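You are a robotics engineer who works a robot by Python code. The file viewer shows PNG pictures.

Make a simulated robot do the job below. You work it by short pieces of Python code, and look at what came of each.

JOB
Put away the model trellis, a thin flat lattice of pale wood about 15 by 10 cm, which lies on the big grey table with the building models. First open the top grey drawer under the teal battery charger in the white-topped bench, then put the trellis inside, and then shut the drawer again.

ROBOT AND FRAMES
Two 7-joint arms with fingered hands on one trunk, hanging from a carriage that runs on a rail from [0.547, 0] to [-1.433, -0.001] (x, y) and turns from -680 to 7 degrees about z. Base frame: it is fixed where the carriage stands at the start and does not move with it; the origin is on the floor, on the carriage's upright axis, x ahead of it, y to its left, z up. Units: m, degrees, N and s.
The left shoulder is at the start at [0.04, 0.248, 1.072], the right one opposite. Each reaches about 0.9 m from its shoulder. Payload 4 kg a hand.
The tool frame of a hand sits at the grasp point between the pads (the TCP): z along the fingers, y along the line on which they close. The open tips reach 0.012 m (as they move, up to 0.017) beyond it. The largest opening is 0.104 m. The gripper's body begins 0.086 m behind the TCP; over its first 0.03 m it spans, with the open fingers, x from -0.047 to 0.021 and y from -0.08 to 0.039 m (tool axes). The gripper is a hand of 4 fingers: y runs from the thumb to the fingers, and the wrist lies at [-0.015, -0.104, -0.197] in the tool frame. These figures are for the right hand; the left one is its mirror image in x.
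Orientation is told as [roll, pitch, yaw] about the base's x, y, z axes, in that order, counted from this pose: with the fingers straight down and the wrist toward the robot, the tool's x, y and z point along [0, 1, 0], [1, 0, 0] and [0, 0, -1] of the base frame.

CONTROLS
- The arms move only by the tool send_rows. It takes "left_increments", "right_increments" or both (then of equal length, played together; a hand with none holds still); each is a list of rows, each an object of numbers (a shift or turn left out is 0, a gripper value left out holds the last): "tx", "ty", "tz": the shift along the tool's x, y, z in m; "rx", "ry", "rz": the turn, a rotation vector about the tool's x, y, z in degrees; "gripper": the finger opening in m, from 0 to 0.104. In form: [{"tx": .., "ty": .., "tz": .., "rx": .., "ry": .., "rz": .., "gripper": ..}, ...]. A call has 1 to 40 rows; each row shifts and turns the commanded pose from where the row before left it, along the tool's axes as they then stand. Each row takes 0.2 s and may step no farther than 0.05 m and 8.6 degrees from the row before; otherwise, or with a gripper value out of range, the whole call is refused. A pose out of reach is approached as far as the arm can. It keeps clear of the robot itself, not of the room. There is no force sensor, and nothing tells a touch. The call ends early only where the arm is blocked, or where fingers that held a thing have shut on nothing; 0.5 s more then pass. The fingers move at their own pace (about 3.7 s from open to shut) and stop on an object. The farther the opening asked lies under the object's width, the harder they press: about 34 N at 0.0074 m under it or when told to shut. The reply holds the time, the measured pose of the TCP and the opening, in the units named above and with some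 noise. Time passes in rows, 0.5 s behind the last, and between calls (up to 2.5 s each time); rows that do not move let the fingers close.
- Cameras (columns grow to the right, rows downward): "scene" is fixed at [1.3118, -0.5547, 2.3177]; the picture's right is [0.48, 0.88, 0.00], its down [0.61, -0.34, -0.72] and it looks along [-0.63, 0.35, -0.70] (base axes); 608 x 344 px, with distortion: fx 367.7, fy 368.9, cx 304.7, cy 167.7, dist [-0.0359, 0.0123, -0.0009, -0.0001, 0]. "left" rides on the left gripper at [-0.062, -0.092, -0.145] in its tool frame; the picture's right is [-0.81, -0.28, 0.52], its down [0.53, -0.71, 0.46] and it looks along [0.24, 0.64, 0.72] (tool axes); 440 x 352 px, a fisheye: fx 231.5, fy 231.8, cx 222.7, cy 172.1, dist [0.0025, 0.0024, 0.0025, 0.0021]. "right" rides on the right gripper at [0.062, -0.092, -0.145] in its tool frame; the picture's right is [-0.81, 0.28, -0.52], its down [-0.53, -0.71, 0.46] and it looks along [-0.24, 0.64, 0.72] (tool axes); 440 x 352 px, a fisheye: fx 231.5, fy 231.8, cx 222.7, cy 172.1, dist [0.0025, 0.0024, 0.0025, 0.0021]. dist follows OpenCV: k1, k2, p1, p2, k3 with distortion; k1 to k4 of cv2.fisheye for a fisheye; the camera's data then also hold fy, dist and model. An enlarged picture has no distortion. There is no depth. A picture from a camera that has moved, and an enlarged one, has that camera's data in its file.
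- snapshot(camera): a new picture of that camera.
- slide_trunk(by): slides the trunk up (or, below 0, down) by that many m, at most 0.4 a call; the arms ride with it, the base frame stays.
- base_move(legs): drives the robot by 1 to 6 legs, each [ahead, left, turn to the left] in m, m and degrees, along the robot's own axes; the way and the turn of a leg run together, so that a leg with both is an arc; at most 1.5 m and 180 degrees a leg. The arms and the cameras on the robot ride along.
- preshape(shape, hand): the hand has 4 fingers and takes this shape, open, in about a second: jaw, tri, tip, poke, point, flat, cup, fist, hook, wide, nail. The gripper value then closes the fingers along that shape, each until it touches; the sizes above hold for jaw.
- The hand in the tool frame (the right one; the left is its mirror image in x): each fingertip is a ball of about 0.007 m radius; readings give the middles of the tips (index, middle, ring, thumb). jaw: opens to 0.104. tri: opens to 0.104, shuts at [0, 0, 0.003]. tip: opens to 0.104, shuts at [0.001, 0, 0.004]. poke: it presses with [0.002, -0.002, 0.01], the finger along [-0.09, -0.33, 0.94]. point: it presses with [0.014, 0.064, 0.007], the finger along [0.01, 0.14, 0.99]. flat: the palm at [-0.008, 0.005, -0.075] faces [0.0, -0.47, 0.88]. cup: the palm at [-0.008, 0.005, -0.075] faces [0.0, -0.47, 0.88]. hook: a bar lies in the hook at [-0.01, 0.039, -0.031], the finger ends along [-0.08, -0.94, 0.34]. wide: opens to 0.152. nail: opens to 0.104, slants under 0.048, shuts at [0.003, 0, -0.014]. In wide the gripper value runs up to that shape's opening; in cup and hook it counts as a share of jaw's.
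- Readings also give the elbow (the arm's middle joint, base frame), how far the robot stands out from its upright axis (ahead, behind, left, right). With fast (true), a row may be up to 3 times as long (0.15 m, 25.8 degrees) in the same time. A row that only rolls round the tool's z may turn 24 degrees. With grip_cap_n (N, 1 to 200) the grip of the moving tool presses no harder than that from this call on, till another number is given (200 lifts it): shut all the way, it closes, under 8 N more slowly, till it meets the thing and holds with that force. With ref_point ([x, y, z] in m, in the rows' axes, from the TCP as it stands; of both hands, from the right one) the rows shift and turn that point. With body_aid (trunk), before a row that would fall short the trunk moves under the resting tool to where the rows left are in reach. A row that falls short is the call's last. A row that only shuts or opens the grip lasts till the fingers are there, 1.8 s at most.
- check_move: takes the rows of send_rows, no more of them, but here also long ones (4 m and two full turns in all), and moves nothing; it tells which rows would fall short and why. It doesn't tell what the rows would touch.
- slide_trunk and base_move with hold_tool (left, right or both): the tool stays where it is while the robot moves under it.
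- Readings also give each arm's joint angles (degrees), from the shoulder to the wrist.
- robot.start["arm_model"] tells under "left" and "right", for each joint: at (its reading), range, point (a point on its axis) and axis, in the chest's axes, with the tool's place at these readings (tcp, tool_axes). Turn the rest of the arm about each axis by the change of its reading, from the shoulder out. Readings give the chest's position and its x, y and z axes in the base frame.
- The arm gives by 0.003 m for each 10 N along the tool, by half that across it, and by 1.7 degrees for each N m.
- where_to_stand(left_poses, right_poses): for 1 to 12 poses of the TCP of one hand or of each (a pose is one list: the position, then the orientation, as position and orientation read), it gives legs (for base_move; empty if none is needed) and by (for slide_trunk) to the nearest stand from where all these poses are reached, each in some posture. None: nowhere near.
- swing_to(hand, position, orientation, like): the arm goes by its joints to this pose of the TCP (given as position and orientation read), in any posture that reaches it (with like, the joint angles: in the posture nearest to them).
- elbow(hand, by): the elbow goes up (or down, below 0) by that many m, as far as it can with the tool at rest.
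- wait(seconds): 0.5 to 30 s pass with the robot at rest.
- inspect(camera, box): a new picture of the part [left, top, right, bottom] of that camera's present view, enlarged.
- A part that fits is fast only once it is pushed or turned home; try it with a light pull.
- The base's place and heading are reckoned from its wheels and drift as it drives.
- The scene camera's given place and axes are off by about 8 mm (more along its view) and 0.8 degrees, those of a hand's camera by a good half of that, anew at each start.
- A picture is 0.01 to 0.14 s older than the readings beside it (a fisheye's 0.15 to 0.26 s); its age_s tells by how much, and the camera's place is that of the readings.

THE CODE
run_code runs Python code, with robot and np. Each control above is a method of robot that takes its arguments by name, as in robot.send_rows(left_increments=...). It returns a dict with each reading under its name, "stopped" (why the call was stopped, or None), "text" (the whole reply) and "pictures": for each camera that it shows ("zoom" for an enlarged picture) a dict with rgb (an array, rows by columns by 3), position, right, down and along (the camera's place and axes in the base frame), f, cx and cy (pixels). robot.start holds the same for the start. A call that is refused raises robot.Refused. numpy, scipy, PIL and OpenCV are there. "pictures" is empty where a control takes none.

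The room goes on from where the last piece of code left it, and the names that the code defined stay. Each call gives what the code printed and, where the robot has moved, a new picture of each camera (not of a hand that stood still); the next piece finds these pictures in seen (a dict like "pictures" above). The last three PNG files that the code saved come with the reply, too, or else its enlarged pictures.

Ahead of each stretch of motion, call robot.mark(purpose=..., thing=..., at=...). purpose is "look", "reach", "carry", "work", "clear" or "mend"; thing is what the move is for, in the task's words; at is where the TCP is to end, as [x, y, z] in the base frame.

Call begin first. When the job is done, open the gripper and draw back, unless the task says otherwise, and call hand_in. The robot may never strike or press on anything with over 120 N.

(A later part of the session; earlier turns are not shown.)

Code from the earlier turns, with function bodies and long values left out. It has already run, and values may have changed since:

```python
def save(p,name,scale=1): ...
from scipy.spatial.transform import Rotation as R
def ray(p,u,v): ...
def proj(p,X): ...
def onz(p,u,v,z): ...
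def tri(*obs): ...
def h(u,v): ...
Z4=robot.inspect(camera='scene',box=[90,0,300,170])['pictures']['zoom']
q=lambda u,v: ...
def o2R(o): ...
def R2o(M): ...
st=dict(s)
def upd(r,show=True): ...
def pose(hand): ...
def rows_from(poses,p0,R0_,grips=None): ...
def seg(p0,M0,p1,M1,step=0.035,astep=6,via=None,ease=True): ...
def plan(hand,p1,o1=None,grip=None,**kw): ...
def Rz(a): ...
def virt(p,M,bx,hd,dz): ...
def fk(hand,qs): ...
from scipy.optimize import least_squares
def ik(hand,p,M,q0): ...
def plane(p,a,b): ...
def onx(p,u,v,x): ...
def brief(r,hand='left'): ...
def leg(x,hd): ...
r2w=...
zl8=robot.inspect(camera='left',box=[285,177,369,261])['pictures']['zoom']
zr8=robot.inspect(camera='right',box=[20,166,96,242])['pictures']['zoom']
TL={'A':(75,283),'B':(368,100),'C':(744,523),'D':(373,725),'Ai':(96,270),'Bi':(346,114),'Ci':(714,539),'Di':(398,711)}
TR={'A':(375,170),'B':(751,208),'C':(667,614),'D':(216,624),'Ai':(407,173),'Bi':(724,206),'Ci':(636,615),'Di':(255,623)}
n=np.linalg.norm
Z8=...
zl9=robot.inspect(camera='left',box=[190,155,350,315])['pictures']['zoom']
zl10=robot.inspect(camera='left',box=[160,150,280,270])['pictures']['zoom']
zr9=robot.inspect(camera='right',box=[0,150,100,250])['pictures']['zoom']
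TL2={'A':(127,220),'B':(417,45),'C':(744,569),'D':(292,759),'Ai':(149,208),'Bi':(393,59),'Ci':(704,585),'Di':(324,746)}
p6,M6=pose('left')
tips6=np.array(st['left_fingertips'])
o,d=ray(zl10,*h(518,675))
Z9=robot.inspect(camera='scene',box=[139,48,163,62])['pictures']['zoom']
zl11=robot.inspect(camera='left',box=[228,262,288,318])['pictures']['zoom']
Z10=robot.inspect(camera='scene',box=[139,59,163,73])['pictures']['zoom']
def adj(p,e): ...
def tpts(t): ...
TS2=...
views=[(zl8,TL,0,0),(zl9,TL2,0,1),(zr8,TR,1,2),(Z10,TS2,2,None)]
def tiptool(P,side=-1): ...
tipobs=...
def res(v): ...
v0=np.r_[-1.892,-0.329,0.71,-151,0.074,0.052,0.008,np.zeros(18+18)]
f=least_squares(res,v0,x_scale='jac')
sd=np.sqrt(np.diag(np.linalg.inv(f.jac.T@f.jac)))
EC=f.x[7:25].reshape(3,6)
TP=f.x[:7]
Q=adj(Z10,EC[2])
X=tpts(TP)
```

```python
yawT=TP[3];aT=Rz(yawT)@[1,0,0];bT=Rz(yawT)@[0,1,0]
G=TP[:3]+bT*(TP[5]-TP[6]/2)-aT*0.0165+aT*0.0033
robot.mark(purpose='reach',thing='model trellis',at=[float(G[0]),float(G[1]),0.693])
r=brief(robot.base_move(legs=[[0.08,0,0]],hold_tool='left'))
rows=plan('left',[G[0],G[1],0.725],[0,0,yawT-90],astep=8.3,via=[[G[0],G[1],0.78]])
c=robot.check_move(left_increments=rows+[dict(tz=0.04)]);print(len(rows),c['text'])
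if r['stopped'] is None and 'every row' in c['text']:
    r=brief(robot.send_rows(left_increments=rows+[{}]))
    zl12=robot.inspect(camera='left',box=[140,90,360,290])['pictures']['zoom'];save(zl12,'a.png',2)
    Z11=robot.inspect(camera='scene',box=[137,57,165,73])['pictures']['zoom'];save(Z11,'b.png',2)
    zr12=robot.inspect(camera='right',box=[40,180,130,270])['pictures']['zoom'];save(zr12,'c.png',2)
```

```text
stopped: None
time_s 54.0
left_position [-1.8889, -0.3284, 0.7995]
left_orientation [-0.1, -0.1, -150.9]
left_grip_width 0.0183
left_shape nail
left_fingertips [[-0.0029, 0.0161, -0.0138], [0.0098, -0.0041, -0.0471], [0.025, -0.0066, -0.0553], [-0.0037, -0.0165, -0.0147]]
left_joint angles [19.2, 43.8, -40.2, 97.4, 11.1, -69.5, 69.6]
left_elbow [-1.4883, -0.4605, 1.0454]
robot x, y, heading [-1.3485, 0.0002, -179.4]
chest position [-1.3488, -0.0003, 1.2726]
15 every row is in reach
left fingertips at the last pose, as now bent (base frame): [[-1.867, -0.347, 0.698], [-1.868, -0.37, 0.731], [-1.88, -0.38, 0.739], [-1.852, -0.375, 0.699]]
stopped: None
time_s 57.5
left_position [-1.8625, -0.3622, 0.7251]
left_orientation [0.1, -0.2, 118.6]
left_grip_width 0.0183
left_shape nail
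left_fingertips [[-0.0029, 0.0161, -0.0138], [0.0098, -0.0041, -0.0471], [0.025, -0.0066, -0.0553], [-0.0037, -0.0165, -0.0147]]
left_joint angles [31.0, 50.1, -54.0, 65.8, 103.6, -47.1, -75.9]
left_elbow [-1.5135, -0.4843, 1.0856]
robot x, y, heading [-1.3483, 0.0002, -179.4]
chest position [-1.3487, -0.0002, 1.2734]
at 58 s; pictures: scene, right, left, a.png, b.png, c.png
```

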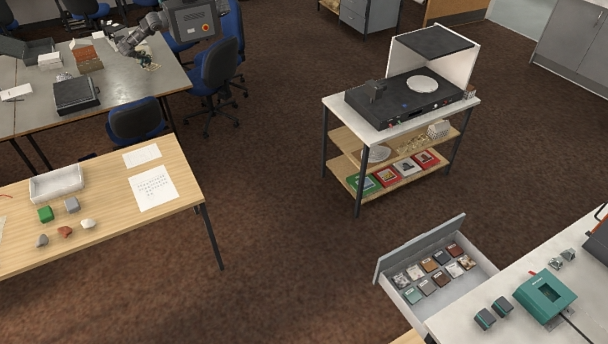

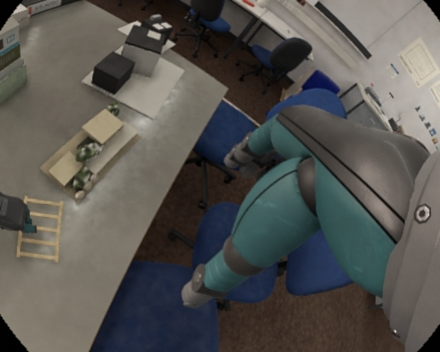

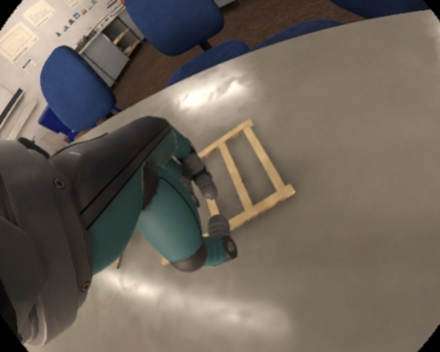

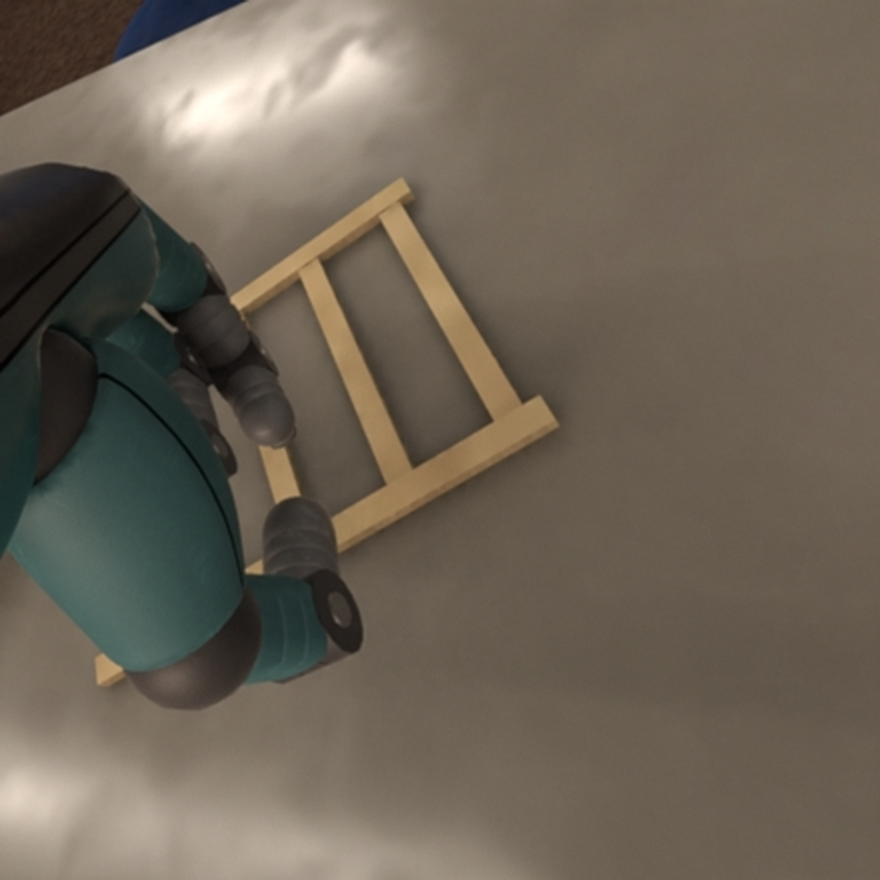

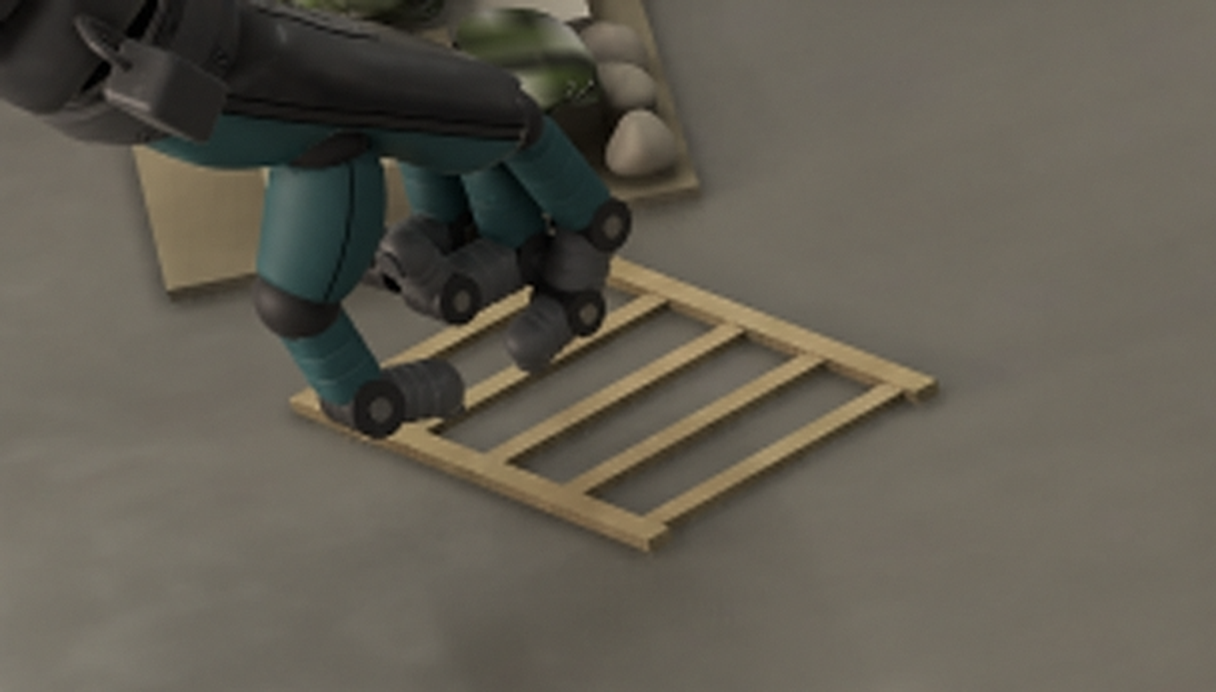

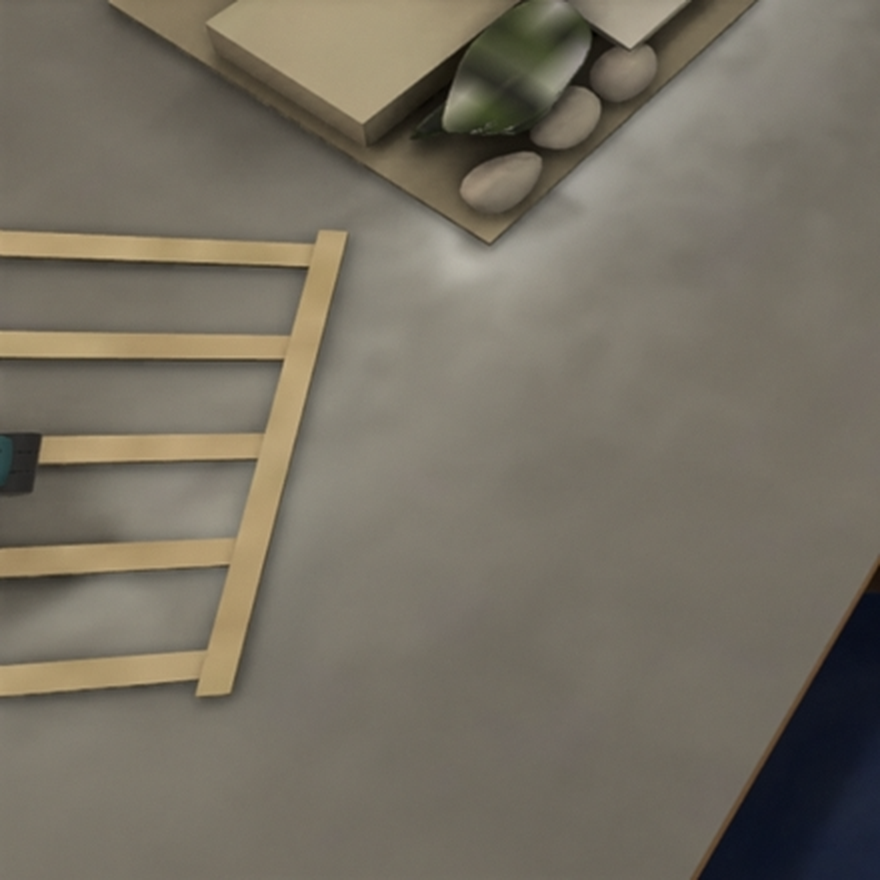

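```python
p7,M7=pose('left');tips7=np.array(st['left_fingertips'])
TL3={'C':(403,177),'Ci':(412,192),'Di':(540,394),'D':(558,421),'A':(97,684)}
Q=adj(zl12,EC[0]);X=tpts(TP)
for k in TL3: print(k,proj(Q,X[k])*2+.5,TL3[k])
for t in tips7[[0,3]]: print(proj(adj(Z11,EC[2]),p7+M7@t)*2+.5)
views.append((zl12,TL3,0,3))
tipobs+=[(Z11,2,p7+M7@tips7[0],(531,346)),(Z11,2,p7+M7@tips7[3],(441,387))]
f=least_squares(res,np.r_[f.x,np.zeros(6)],x_scale='jac');sd=np.sqrt(np.diag(np.linalg.inv(f.jac.T@f.jac)))
print(f.cost,f.x[:7],sd[:7]);print(f.x[7:].reshape(-1,6))
EC=f.x[7:25].reshape(3,6);TP=f.x[:7]
yawT=TP[3];aT=Rz(yawT)@[1,0,0];bT=Rz(yawT)@[0,1,0]
G=TP[:3]+bT*(TP[5]-TP[6]/2)-aT*0.0165
print('rail point in tool',M7.T@(G-p7))
```

```text
C [403.0983 173.8781] (403, 177)
Ci [411.84   187.6409] (412, 192)
Di [540.7027 390.5203] (540, 394)
D [556.2826 415.0491] (558, 421)
A [100.4548 678.7573] (97, 684)
[521.573 339.779]
[430.8034 387.1655]
16.844039620093923 [  -1.8975   -0.3257    0.7038 -151.3448    0.0751    0.053     0.0081] [0.0007 0.0005 0.0009 0.1731 0.0002 0.0002 0.0001]
[[-0.0001 -0.0015 -0.0067  0.0258  0.2921 -0.0662]
 [-0.0011 -0.0009  0.0084  0.0057  0.3017  0.0304]
 [-0.0014 -0.0006 -0.0009 -0.3701 -0.0301  0.2751]
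 [ 0.      0.0002 -0.0003 -0.0241  0.056   0.0799]
 [-0.0004 -0.0003  0.      0.0094 -0.065  -0.0507]
 [-0.     -0.      0.0002  0.0005  0.0246  0.0025]
 [-0.     -0.      0.0001  0.0212  0.003  -0.0283]]
rail point in tool [-0.0033 -0.0002  0.0213]
at 58 s; pictures: none, as the robot has not moved
```

```python
r=brief(robot.send_rows(left_increments=[dict(tz=v) for v in (0.008,0.009,0.007,0.005,0.0025,0.0015)]))
zl13=robot.inspect(camera='left',box=[170,150,280,260])['pictures']['zoom'];save(zl13,'a.png',2)
Z12=robot.inspect(camera='scene',box=[137,59,165,75])['pictures']['zoom'];save(Z12,'b.png',2)
```

```text
stopped: None
time_s 59.1
left_position [-1.8635, -0.3609, 0.6948]
left_orientation [0.1, -0.5, 118.6]
left_grip_width 0.0182
left_shape nail
left_fingertips [[-0.0032, 0.0155, -0.0153], [0.0098, -0.0041, -0.0471], [0.025, -0.0066, -0.0553], [-0.0037, -0.0165, -0.0147]]
left_joint angles [30.4, 45.5, -52.8, 58.6, 104.7, -47.1, -81.5]
left_elbow [-1.522, -0.4657, 1.0741]
robot x, y, heading [-1.3483, 0.0002, -179.4]
chest position [-1.3491, -0.0005, 1.2735]
at 59 s; pictures: scene, left, a.png, b.png
```

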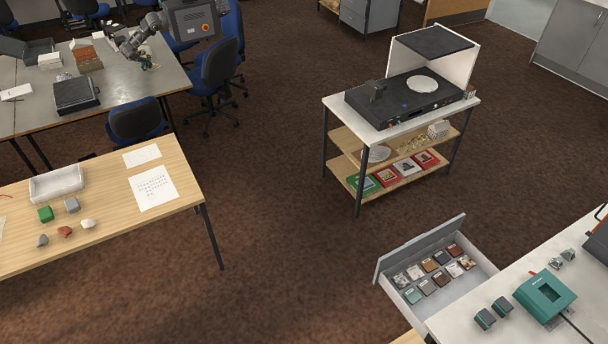

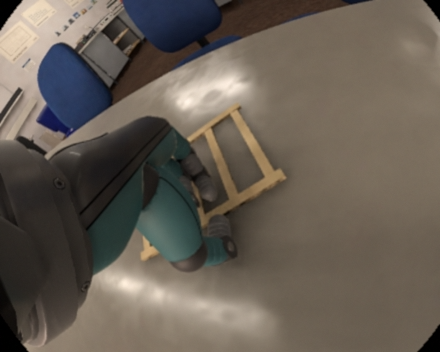

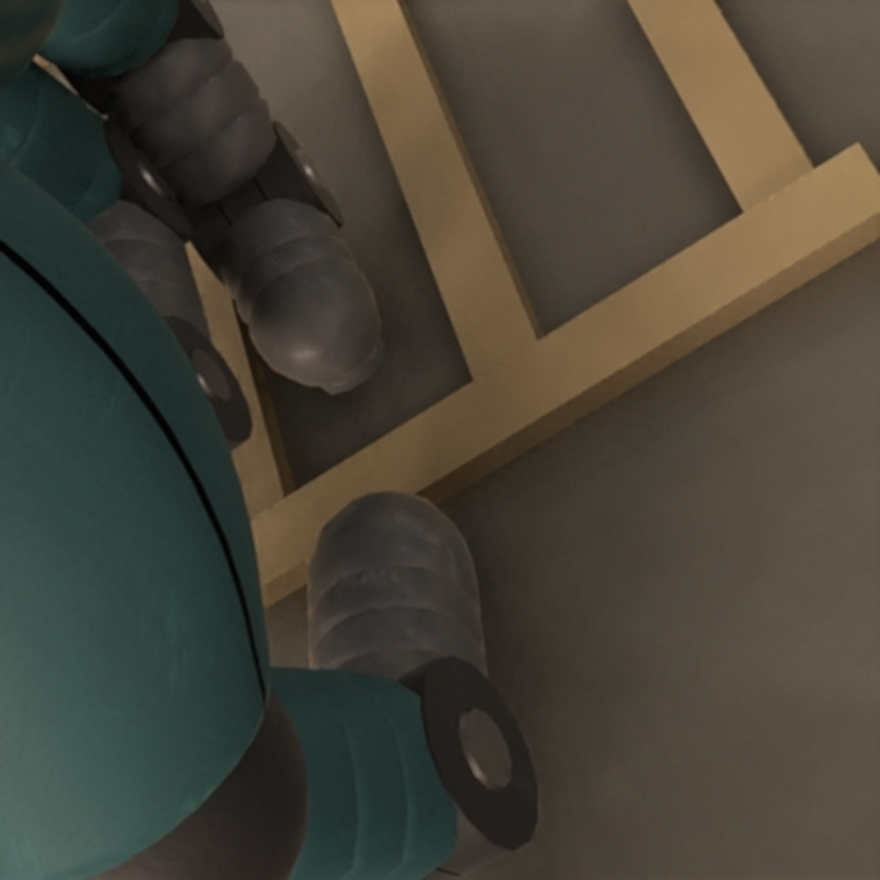

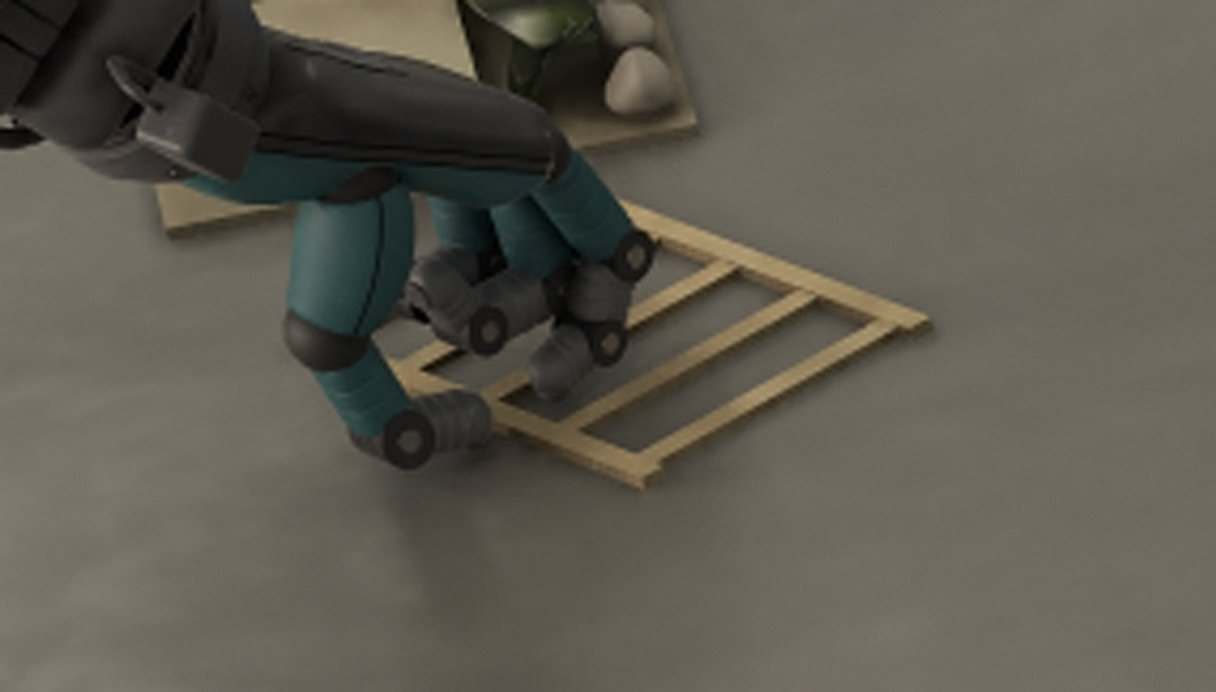

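```python
r=brief(robot.send_rows(left_increments=[dict(gripper=0.0),{}],grip_cap_n=5))
zl13=robot.inspect(camera='left',box=[170,150,280,260])['pictures']['zoom'];save(zl13,'a.png',2)
Z12=robot.inspect(camera='scene',box=[137,59,165,75])['pictures']['zoom'];save(Z12,'b.png',2)
```

```text
stopped: None
time_s 61.0
left_position [-1.863, -0.3647, 0.6951]
left_orientation [0.1, -0.2, 118.8]
left_grip_width 0.0028
left_shape nail
left_fingertips [[-0.0045, 0.003, -0.0169], [0.0089, -0.0036, -0.0543], [0.0242, -0.006, -0.0618], [-0.0019, -0.0127, -0.0146]]
left_joint angles [30.4, 45.4, -52.9, 58.3, 104.5, -47.1, -81.5]
left_elbow [-1.522, -0.4657, 1.0741]
robot x, y, heading [-1.3483, 0.0002, -179.4]
chest position [-1.3476, -0.0016, 1.2732]
at 61 s; pictures: scene, left, a.png, b.png
```

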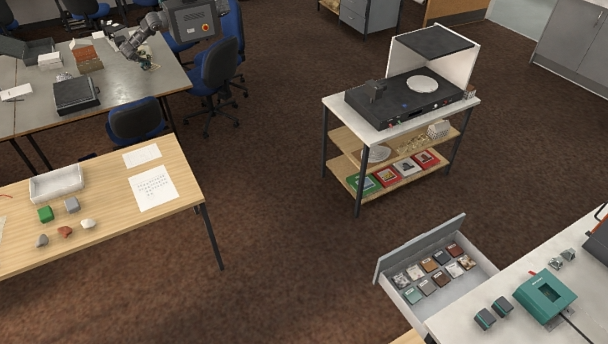

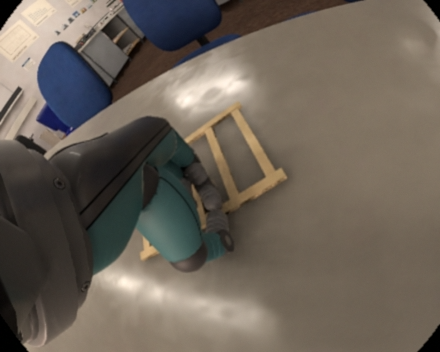

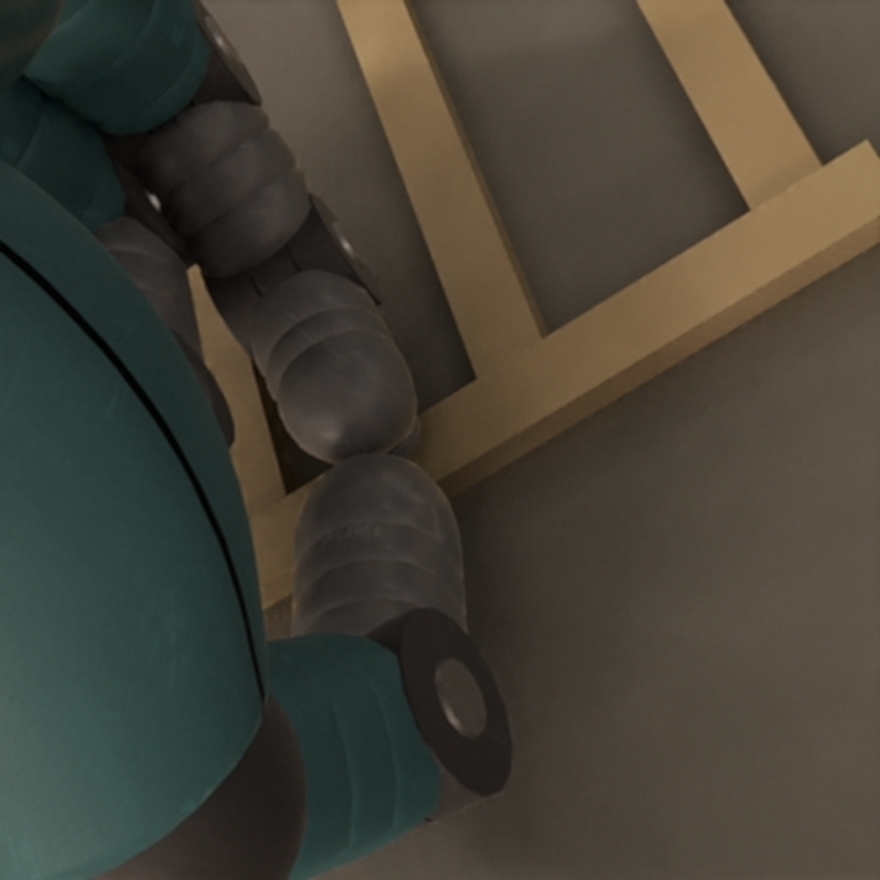

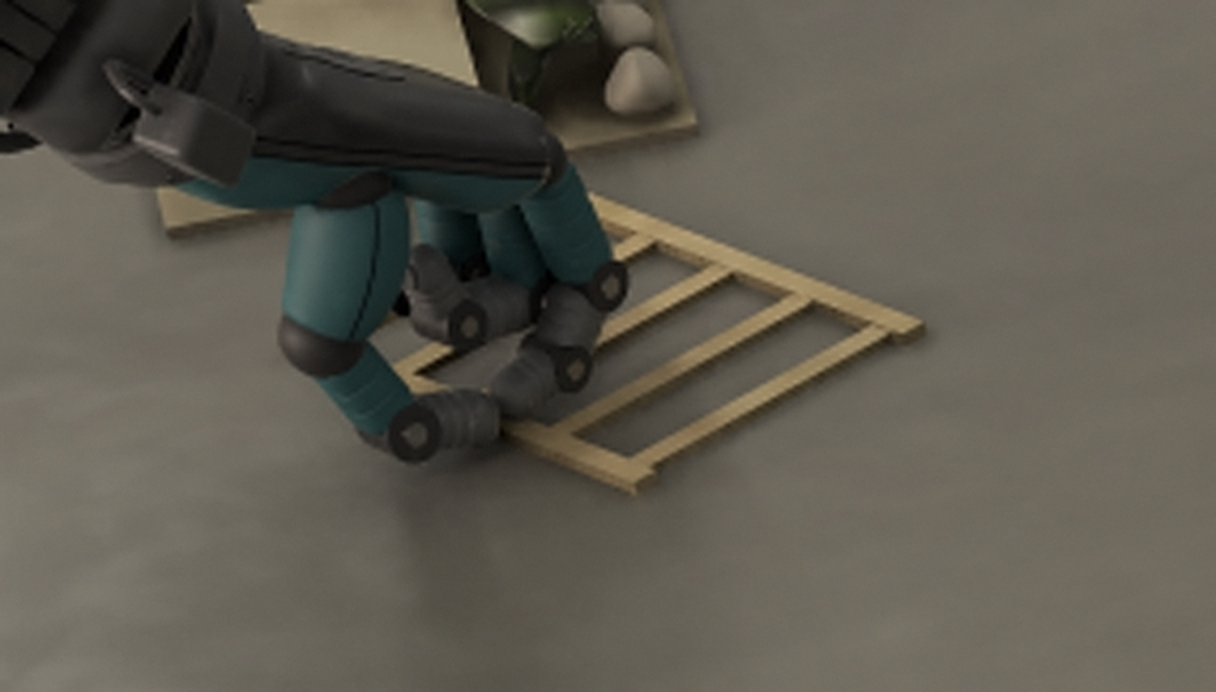

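```python
zl14=robot.inspect(camera='left',box=[190,180,250,240])['pictures']['zoom']
im=np.clip((zl14['rgb'].astype(float)-25)*2.0,0,255).astype(np.uint8);save({'rgb':im},'a.png',2)
Z13=robot.inspect(camera='scene',box=[142,64,156,72])['pictures']['zoom']
im=np.clip((Z13['rgb'].astype(float)-15)*1.9,0,255).astype(np.uint8);save({'rgb':im},'b.png',2)
zr13=robot.inspect(camera='right',box=[0,190,70,270])['pictures']['zoom'];save(zr13,'c.png',2)
```

```text
at 61 s; pictures: a.png, b.png, c.png
```

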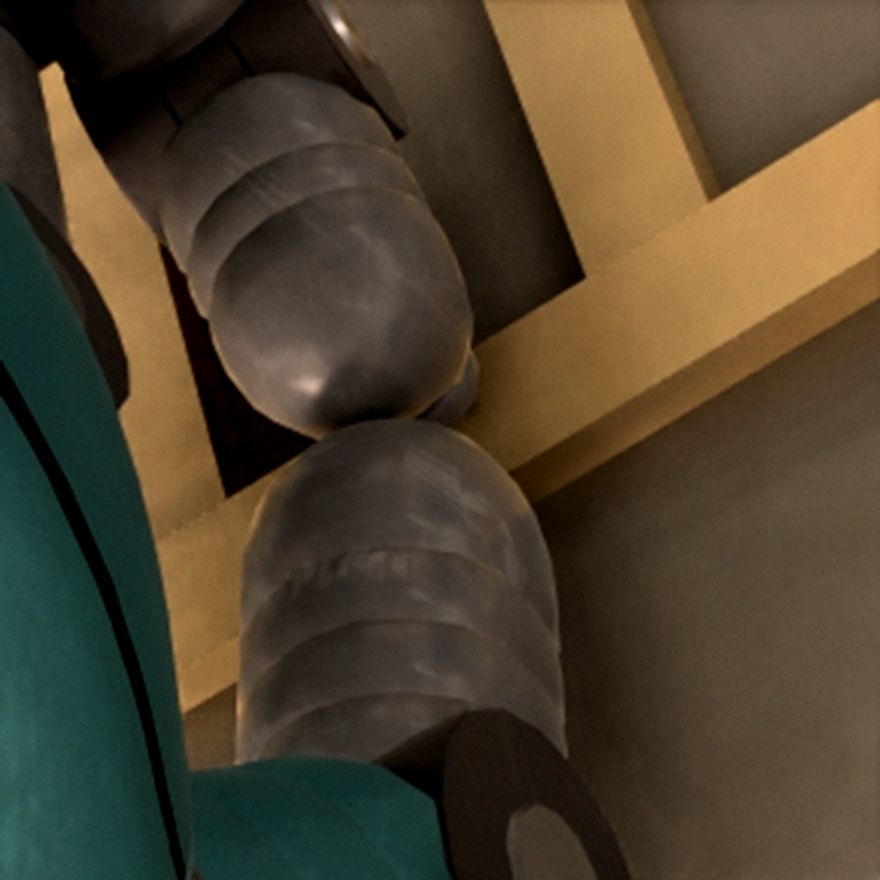

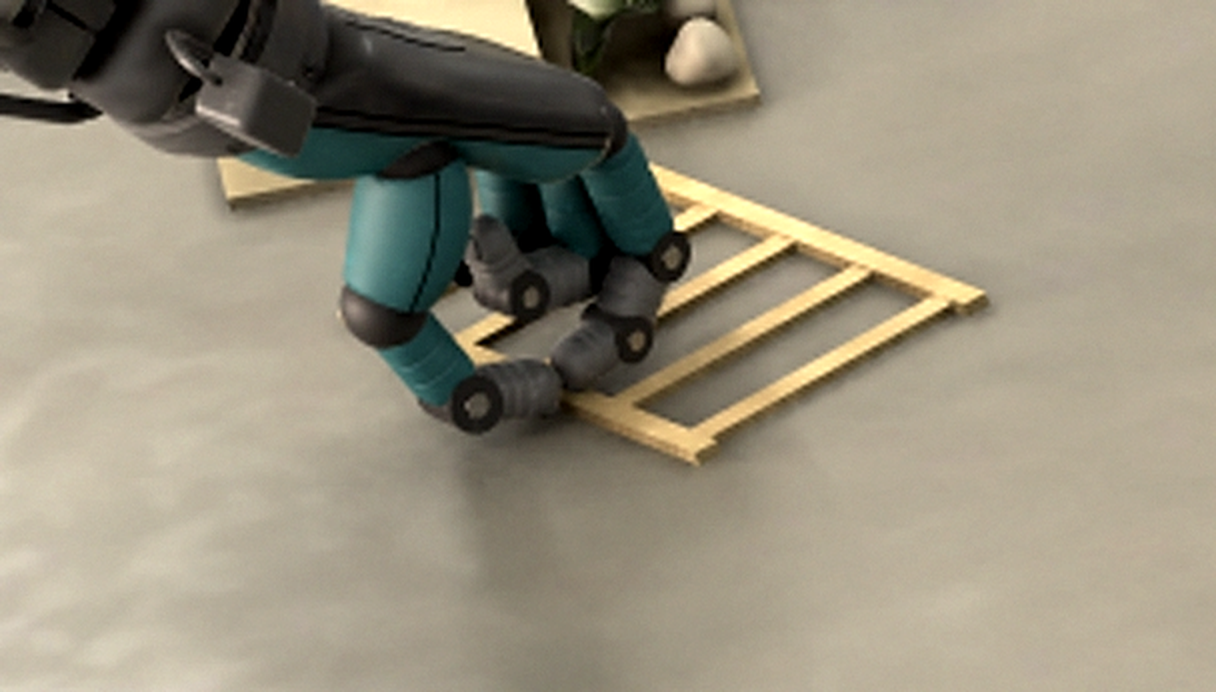

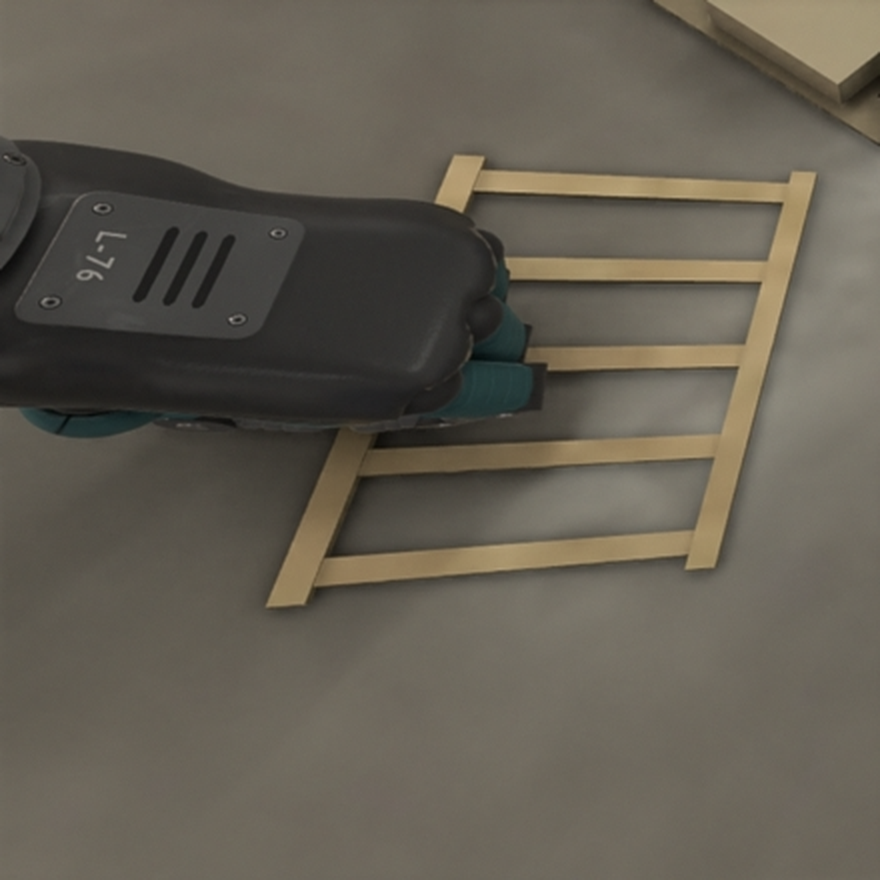

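```python
p8,M8=pose('left');tips8=np.array(st['left_fingertips'])
A_=adj(zl13,EC[0]);B_=adj(Z13,EC[2]);A2=adj(zl14,EC[0])
ref,e=tri((A_,*h(867,140)),(B_,*h(718,440)));print('Di',ref,e)
ref2,e=tri((A_,*h(477,379)),(B_,*h(610,397)));print('slat joint',ref2,e)
for k,a,b in [('thumb cap',(459,698),(477,403)),('index dip cap',(346,244),(637,342)),('index ball',(346,398),(577,364)),('thumb ball',(378,535),(535,386))]:
    X,e=tri((A_,*h(*a)),(B_,*h(*b)));print(k,X,M8.T@(X-p8),e)
print('free state')
A1=adj(zl12,EC[0]);B1=adj(Z11,EC[2])
for k,a,b in [('thumb cap',(339,609),(379,409)),('index dip cap',(264,352),(588,314)),('index ball',(267,417),(531,346)),('thumb ball',(298,530),(441,387))]:
    X,e=tri((A1,*h(*a)),(B1,*h(*b)));print(k,X,M7.T@(X-p7),e)
for k,uv in [('rail far edge',(480,343)),('rail near edge',(515,469)),('nail',(468,410))]:
    print(k,M8.T@(onz(A2,*h(*uv),0.704)-p8))
for t,rp in zip(tips8[[0,3]],(128,150)): print('radius',rp/2/A2['f']*n(p8+M8@t-A2['position']))
```

```text
Di [-1.8102 -0.3325  0.7037] [0.0003, 0.0003]
slat joint [-1.8504 -0.3539  0.7032] [0.0002, 0.0002]
thumb cap [-1.8389 -0.3889  0.7168] [-0.0094 -0.0328 -0.0218] [0.0003, 0.0003]
index dip cap [-1.8641 -0.341   0.7107] [-0.0104  0.0213 -0.0155] [0.0006, 0.0006]
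index ball [-1.861  -0.3585  0.7101] [-0.0047  0.0045 -0.015 ] [0.0006, 0.0006]
thumb ball [-1.8553 -0.372   0.7092] [-0.0032 -0.0101 -0.0141] [0.0001, 0.0001]
free state
thumb cap [-1.8356 -0.3913  0.7454] [-0.0096 -0.0384 -0.0204] [0.0003, 0.0003]
index dip cap [-1.8698 -0.328   0.7412] [-0.0099  0.0336 -0.016 ] [0.0002, 0.0002]
index ball [-1.8677 -0.3451  0.7373] [-0.0036  0.0175 -0.0121] [0.0006, 0.0006]
thumb ball [-1.8527 -0.3733  0.7387] [-0.0033 -0.0144 -0.0136] [0.0003, 0.0003]
rail far edge [-0.0095  0.0031 -0.0089]
rail near edge [-0.009  -0.0049 -0.0089]
nail [-0.0076 -0.0002 -0.0089]
radius 0.006847870822528472
radius 0.00777632112055344
at 61 s; pictures: none, as the robot has not moved
```

```python
robot.mark(purpose='mend',thing='model trellis',at=[-1.86,-0.364,0.693])
Mc=o2R([0,0,118.7]);pc=np.array([-1.8625,-0.3622,0.6921])
refp=np.array([-0.0033,0,-0.005]);g0=pc+Mc@refp
g1=g0+bT*0.003-aT*0.001+[0,0,0.0003]
def Rx(a): return R.from_euler('x',a,degrees=True).as_matrix()
def at(g,t): M=Mc@Rx(t);return (g-M@refp,M)
ps=[at(g0+[0,0,0.006],0),at(g0*0.6+g1*0.4+[0,0,0.010],3),at(g1+[0,0,0.011],6),at(g1+[0,0,0.010],8),at(g1+[0,0,0.008],8),at(g1+[0,0,0.005],8),at(g1+[0,0,0.002],8),at(g1,8)]
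rows=rows_from(ps,pc,Mc,[0.017]+[None]*7)
print(robot.check_move(left_increments=rows)['text'])
r=brief(robot.send_rows(left_increments=rows,grip_cap_n=20))
def closeups():
    global zl14,Z13
    zl14=robot.inspect(camera='left',box=[175,160,265,250])['pictures']['zoom']
    save({'rgb':np.clip((zl14['rgb'].astype(float)-25)*2.0,0,255)},'a.png',2)
    Z13=robot.inspect(camera='scene',box=[142,62,156,70])['pictures']['zoom']
    save({'rgb':np.clip((Z13['rgb'].astype(float)-15)*1.7,0,255)},'b.png',2)
closeups()
```

```text
every row is in reach
left fingertips at the last pose, as now bent (base frame): [[-1.857, -0.358, 0.708], [-1.869, -0.366, 0.746], [-1.882, -0.376, 0.754], [-1.852, -0.372, 0.708]]
stopped: None
time_s 63.1
left_position [-1.8624, -0.3635, 0.6968]
left_orientation [-0.2, 7.3, 118.7]
left_grip_width 0.0171
left_shape nail
left_fingertips [[-0.0023, 0.013, -0.016], [0.0086, -0.0038, -0.0461], [0.0256, -0.0074, -0.0564], [-0.0013, -0.0159, -0.015]]
left_joint angles [34.3, 46.0, -58.4, 61.3, 94.7, -47.6, -69.4]
left_elbow [-1.5322, -0.4675, 1.0808]
robot x, y, heading [-1.3483, 0.0002, -179.4]
chest position [-1.3477, -0.0014, 1.2733]
at 63 s; pictures: scene, left, a.png, b.png
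```

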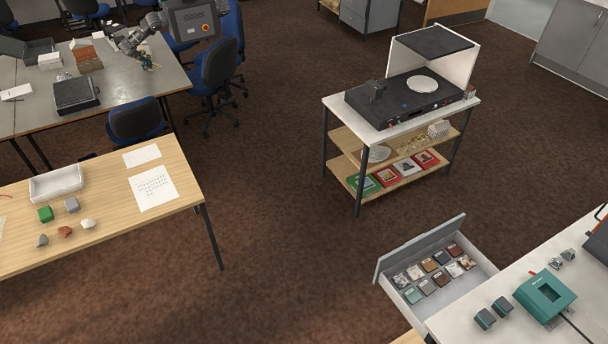

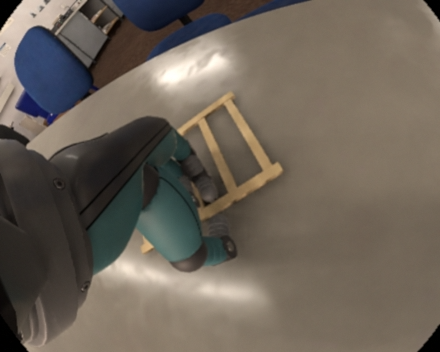

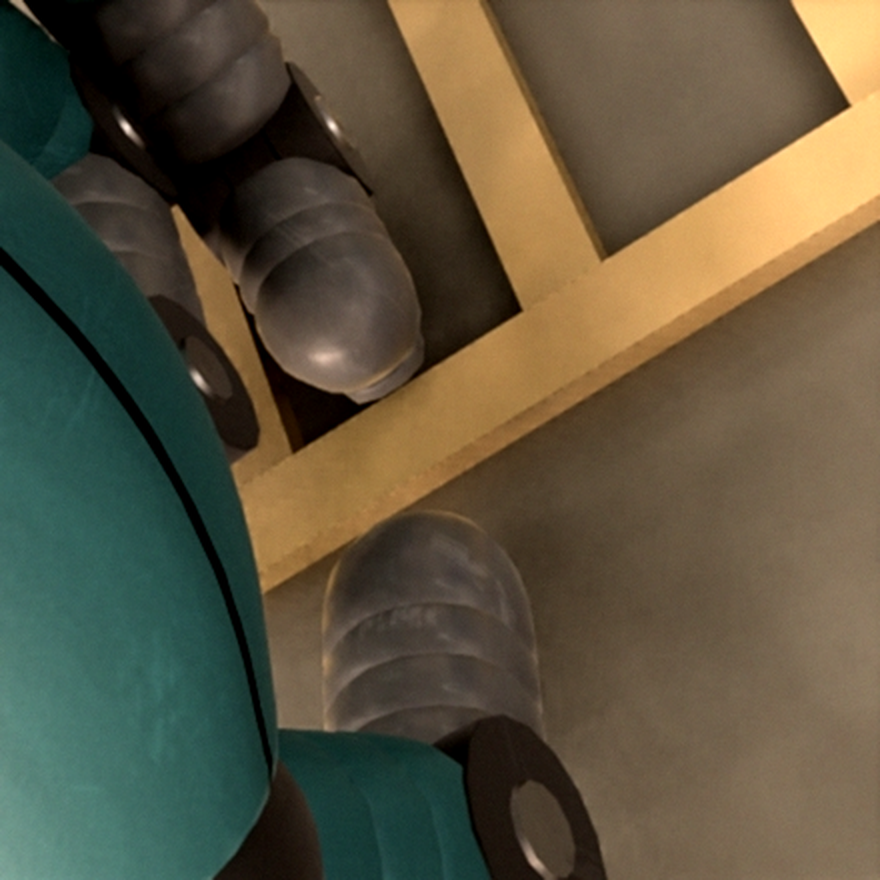

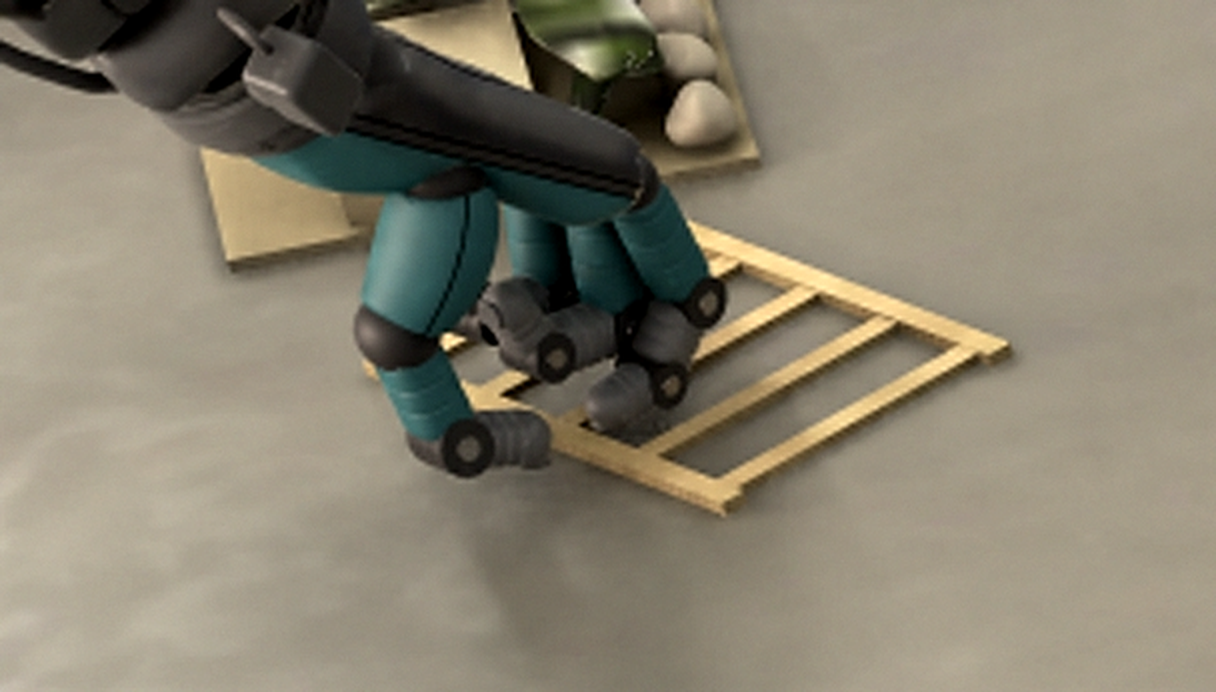

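```python
p9,M9=pose('left');tips9=np.array(st['left_fingertips'])
A_=adj(zl14,EC[0]);B_=adj(Z13,EC[2])
J,e=tri((A_,*h(523,310)),(B_,*h(637,448)));print('slat joint',J,e)
J2,e=tri((A_,*h(292,453)),(B_,*h(575,424)));print('mid slat joint',J2,e)
F=np.array([aT,-bT,[0,0,1]])
print('mid',F@(J2-J))
for k,a,b in [('thumb cap',(542,832),(469,447)),('index dip cap',(330,125),(670,386)),('index ball',(338,312),(611,407)),('thumb ball',(432,615),(527,438))]:
    X,e=tri((A_,*h(*a)),(B_,*h(*b)));print(k,X,F@(X-J),e)
for z in (0.700,0.702,0.704):
    print(z,'nail corners',F@(onz(A_,*h(360,404),z)-J),F@(onz(A_,*h(418,368),z)-J),proj(B_,onz(A_,*h(418,368),z))*2+.5)
acc=[robot.inspect(camera='scene',box=[142,62,156,70])['pictures']['zoom']['rgb'].astype(float) for _ in range(6)]
im=np.mean(acc,0)[165:260,195:365]
save({'rgb':np.clip((im-15)*2.2,0,255)},'b.png',8)
```

```text
slat joint [-1.853  -0.3465  0.7027] [0.0005, 0.0005]
mid slat joint [-1.874  -0.3589  0.7036] [0.0003, 0.0003]
mid [ 0.0243 -0.0008  0.0009]
thumb cap [-1.837  -0.3901  0.7232] [ 0.0069 -0.0459  0.0206] [0.0003, 0.0003]
index dip cap [-1.8699 -0.3311  0.71  ] [0.0074 0.0216 0.0073] [0.0001, 0.0001]
index ball [-1.867  -0.3484  0.7095] [0.0132 0.0051 0.0069] [0.0001, 0.0001]
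thumb ball [-1.8525 -0.374   0.7137] [ 0.0128 -0.0243  0.0111] [0.0006, 0.0006]
0.7 nail corners [ 0.0183  0.0015 -0.0027] [ 0.0119  0.0015 -0.0027] [614.9319 444.4043]
0.702 nail corners [ 0.0174  0.0004 -0.0007] [ 0.0112  0.0004 -0.0007] [611.5688 440.4684]
0.704 nail corners [ 0.0166 -0.0007  0.0013] [ 0.0104 -0.0007  0.0013] [608.2007 436.5266]
at 63 s; pictures: b.png
```

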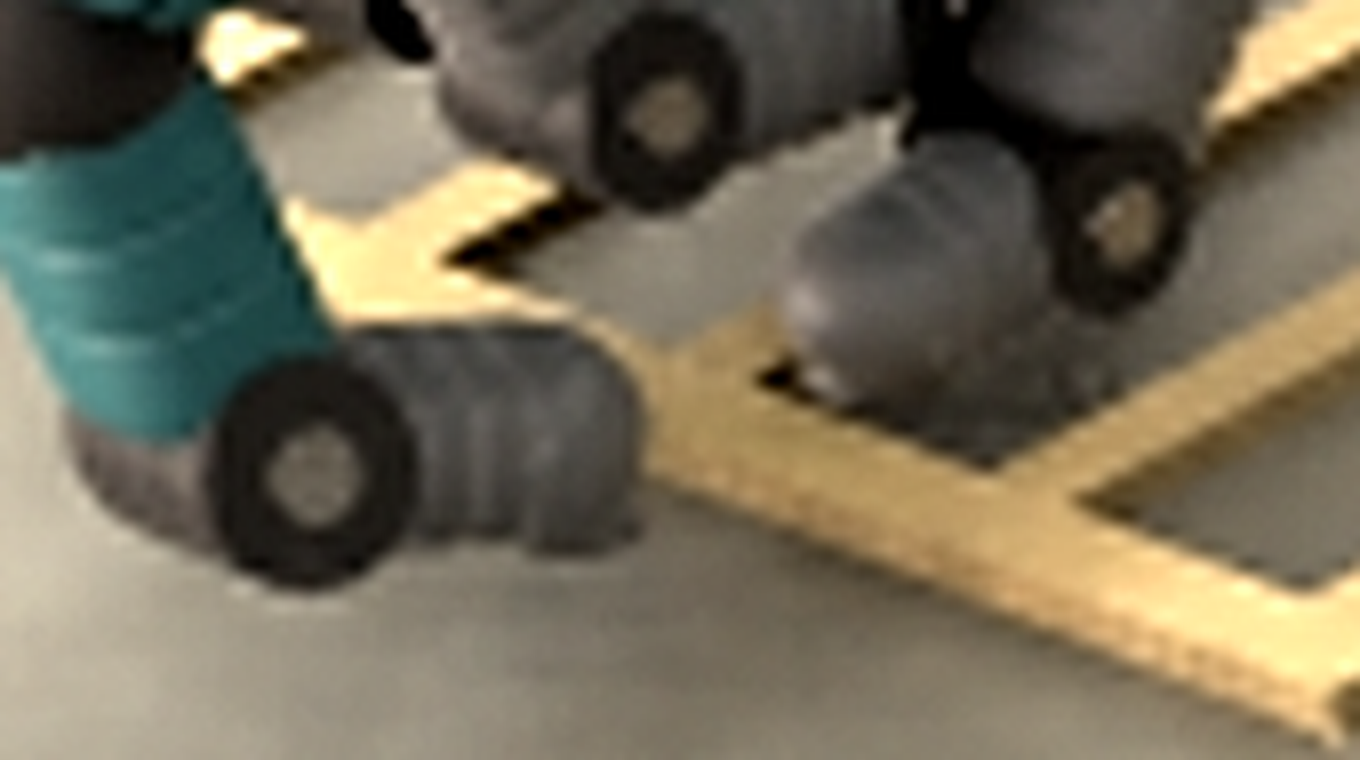

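```python
def recam(P,pa,Ma,pb,Mb):
    o=dict(P);D=Mb@Ma.T
    o['position']=pb+D@(P['position']-pa)
    for k in('right','down','along'):o[k]=D@P[k]
    return o
pp,MM=np.array([-1.8635,-0.3609,0.6948]),o2R([0.1,-0.5,118.6])
A0=adj(recam(zl13,p8,M8,pp,MM),EC[0]);B0=adj(Z12,EC[2])
J0,e=tri((A0,*h(472,379)),(B0,*h(562,425)));print(J0,e,tri((A0,*h(858,143)),(B0,*h(662,465))))
for k,a,b in [('thumb cap',(486,748),(409,440)),('index dip cap',(312,175),(610,344)),('index ball',(316,323),(553,376)),('thumb ball',(395,572),(467,417))]:
    X,e=tri((A0,*h(*a)),(B0,*h(*b)));print(k,X,F@(X-J0),MM.T@(X-pp),e)
def tooldir(P,M,uv): o,d=ray(P,*h(*uv));d=M.T@d;return d/d[2]*0.131
print('index free',tooldir(zl10,M6,(369,286)),'loaded',tooldir(zl13,M8,(316,323)))
print('thumb free',tooldir(zl10,M6,(518,675)),'loaded',tooldir(zl13,M8,(486,748)))
for z in (0.700,0.702): print(F@(onz(A0,*h(335,393),z)-J0),F@(onz(A0,*h(378,365),z)-J0))
```

```text
[-1.8519 -0.3501  0.7021] [0.0004, 0.0004] (array([-1.8108, -0.3303,  0.7046]), [0.0008, 0.0008])
thumb cap [-1.8356 -0.3904  0.717 ] [ 0.0051 -0.0432  0.0149] [-0.0103 -0.0391 -0.0225] [0.0013, 0.0013]
index dip cap [-1.8685 -0.3297  0.7138] [0.0048 0.0258 0.0117] [-0.0105  0.0299 -0.0188] [0.0003, 0.0003]
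index ball [-1.8664 -0.3467  0.7102] [0.0111 0.0099 0.0081] [-0.0042  0.014  -0.0153] [0.0012, 0.0012]
thumb ball [-1.8509 -0.3735  0.7117] [ 0.0104 -0.0211  0.0097] [-0.005  -0.017  -0.0171] [0.0007, 0.0007]
index free [0.0601 0.1075 0.131 ] loaded [0.0607 0.1076 0.131 ]
thumb free [0.0574 0.058  0.131 ] loaded [0.0571 0.0584 0.131 ]
[ 0.0162  0.01   -0.0021] [ 0.0103  0.0101 -0.0021]
[ 0.0153  0.0085 -0.0001] [ 0.0095  0.0086 -0.0001]
at 63 s; pictures: none, as the robot has not moved
```

```python
zl15=robot.inspect(camera='left',box=[130,80,300,260])['pictures']['zoom'];save(zl15,'a.png',2)
Z14=robot.inspect(camera='scene',box=[125,58,201,104])['pictures']['zoom'];save(Z14,'b.png',2)
Q=adj(Z4,EC[2]);print([onz(Q,*q(*a),0.6998) for a in [(755,436),(570,486),(300,560)]])
p,M=pose('left')
ps=[(np.array([-1.91,-0.305,0.70]),o2R([0,0,118.7]))]
ps+=seg(*ps[0],[-1.47,-0.24,0.70],o2R([0,0,180]),step=0.04)
print(robot.check_move(left_increments=rows_from(ps,p,M))['text'])
qq=np.array(st['left_joint angles']);bx,by,h0=st['robot x, y, heading'];cz=st['chest position'][2]
for x,Y in ps:
    a,B=virt(x,Y,bx,h0,cz);qq,e=ik('left',a,B,qq);print(qq.round(),round(e,2),r2w(fk('left',qq)[2][3]+[0,0,cz])[0])
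```

```text
[array([-1.4209, -0.0916,  0.6998]), array([-1.4215, -0.3881,  0.6998]), array([-1.4195, -0.7868,  0.6998])]
every row is in reach
left fingertips at the last pose, as now bent (base frame): [[-1.48, -0.239, 0.711], [-1.463, -0.25, 0.742], [-1.46, -0.266, 0.751], [-1.451, -0.24, 0.71]]
[ 37.  37. -55.  52.  99. -47. -76.] 0.0 [-1.563  -0.4251  1.0644]
[ 34.  41. -56.  59.  97. -44. -70.] 0.0 [-1.5445 -0.4426  1.0652]
[ 31.  45. -57.  68.  95. -39. -62.] 0.0 [-1.5241 -0.4613  1.0688]
[ 27.  50. -58.  76.  90. -33. -53.] 0.0 [-1.503  -0.4797  1.0758]
[ 23.  54. -59.  84.  82. -28. -40.] 0.0 [-1.4813 -0.4963  1.0844]
[ 16.  57. -56.  92.  67. -24. -23.] 0.0 [-1.4548 -0.5082  1.0889]
[  5.  58. -48.  99.  50. -24.  -6.] 0.0 [-1.4189 -0.5129  1.0856]
[ -9.  57. -37. 105.  35. -26.   7.] 0.0 [-1.3761 -0.5098  1.0788]
[-23.  53. -27. 111.  22. -28.  15.] 0.0 [-1.3287 -0.4984  1.072 ]
[-34.  47. -19. 115.  12. -30.  20.] 0.0 [-1.2796 -0.4785  1.0682]
[-43.  40. -14. 119.   4. -30.  23.] 0.0 [-1.2327 -0.4516  1.0695]
[-51.  33. -10. 121.  -3. -29.  25.] 0.0 [-1.191  -0.4204  1.0764]
[-57.  27.  -8. 122.  -9. -27.  26.] 0.0 [-1.1569 -0.3875  1.0875]
[-61.  20.  -6. 123. -13. -24.  26.] 0.0 [-1.1309 -0.3557  1.1007]
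[-65.  17.  -6. 123. -20. -22.  32.] 0.0 [-1.1157 -0.338   1.1142]
[-65.  29. -14. 123. -42. -29.  64.] 0.01 [-1.1362 -0.3966  1.1248]
at 63 s; pictures: scene, a.png, b.png
```

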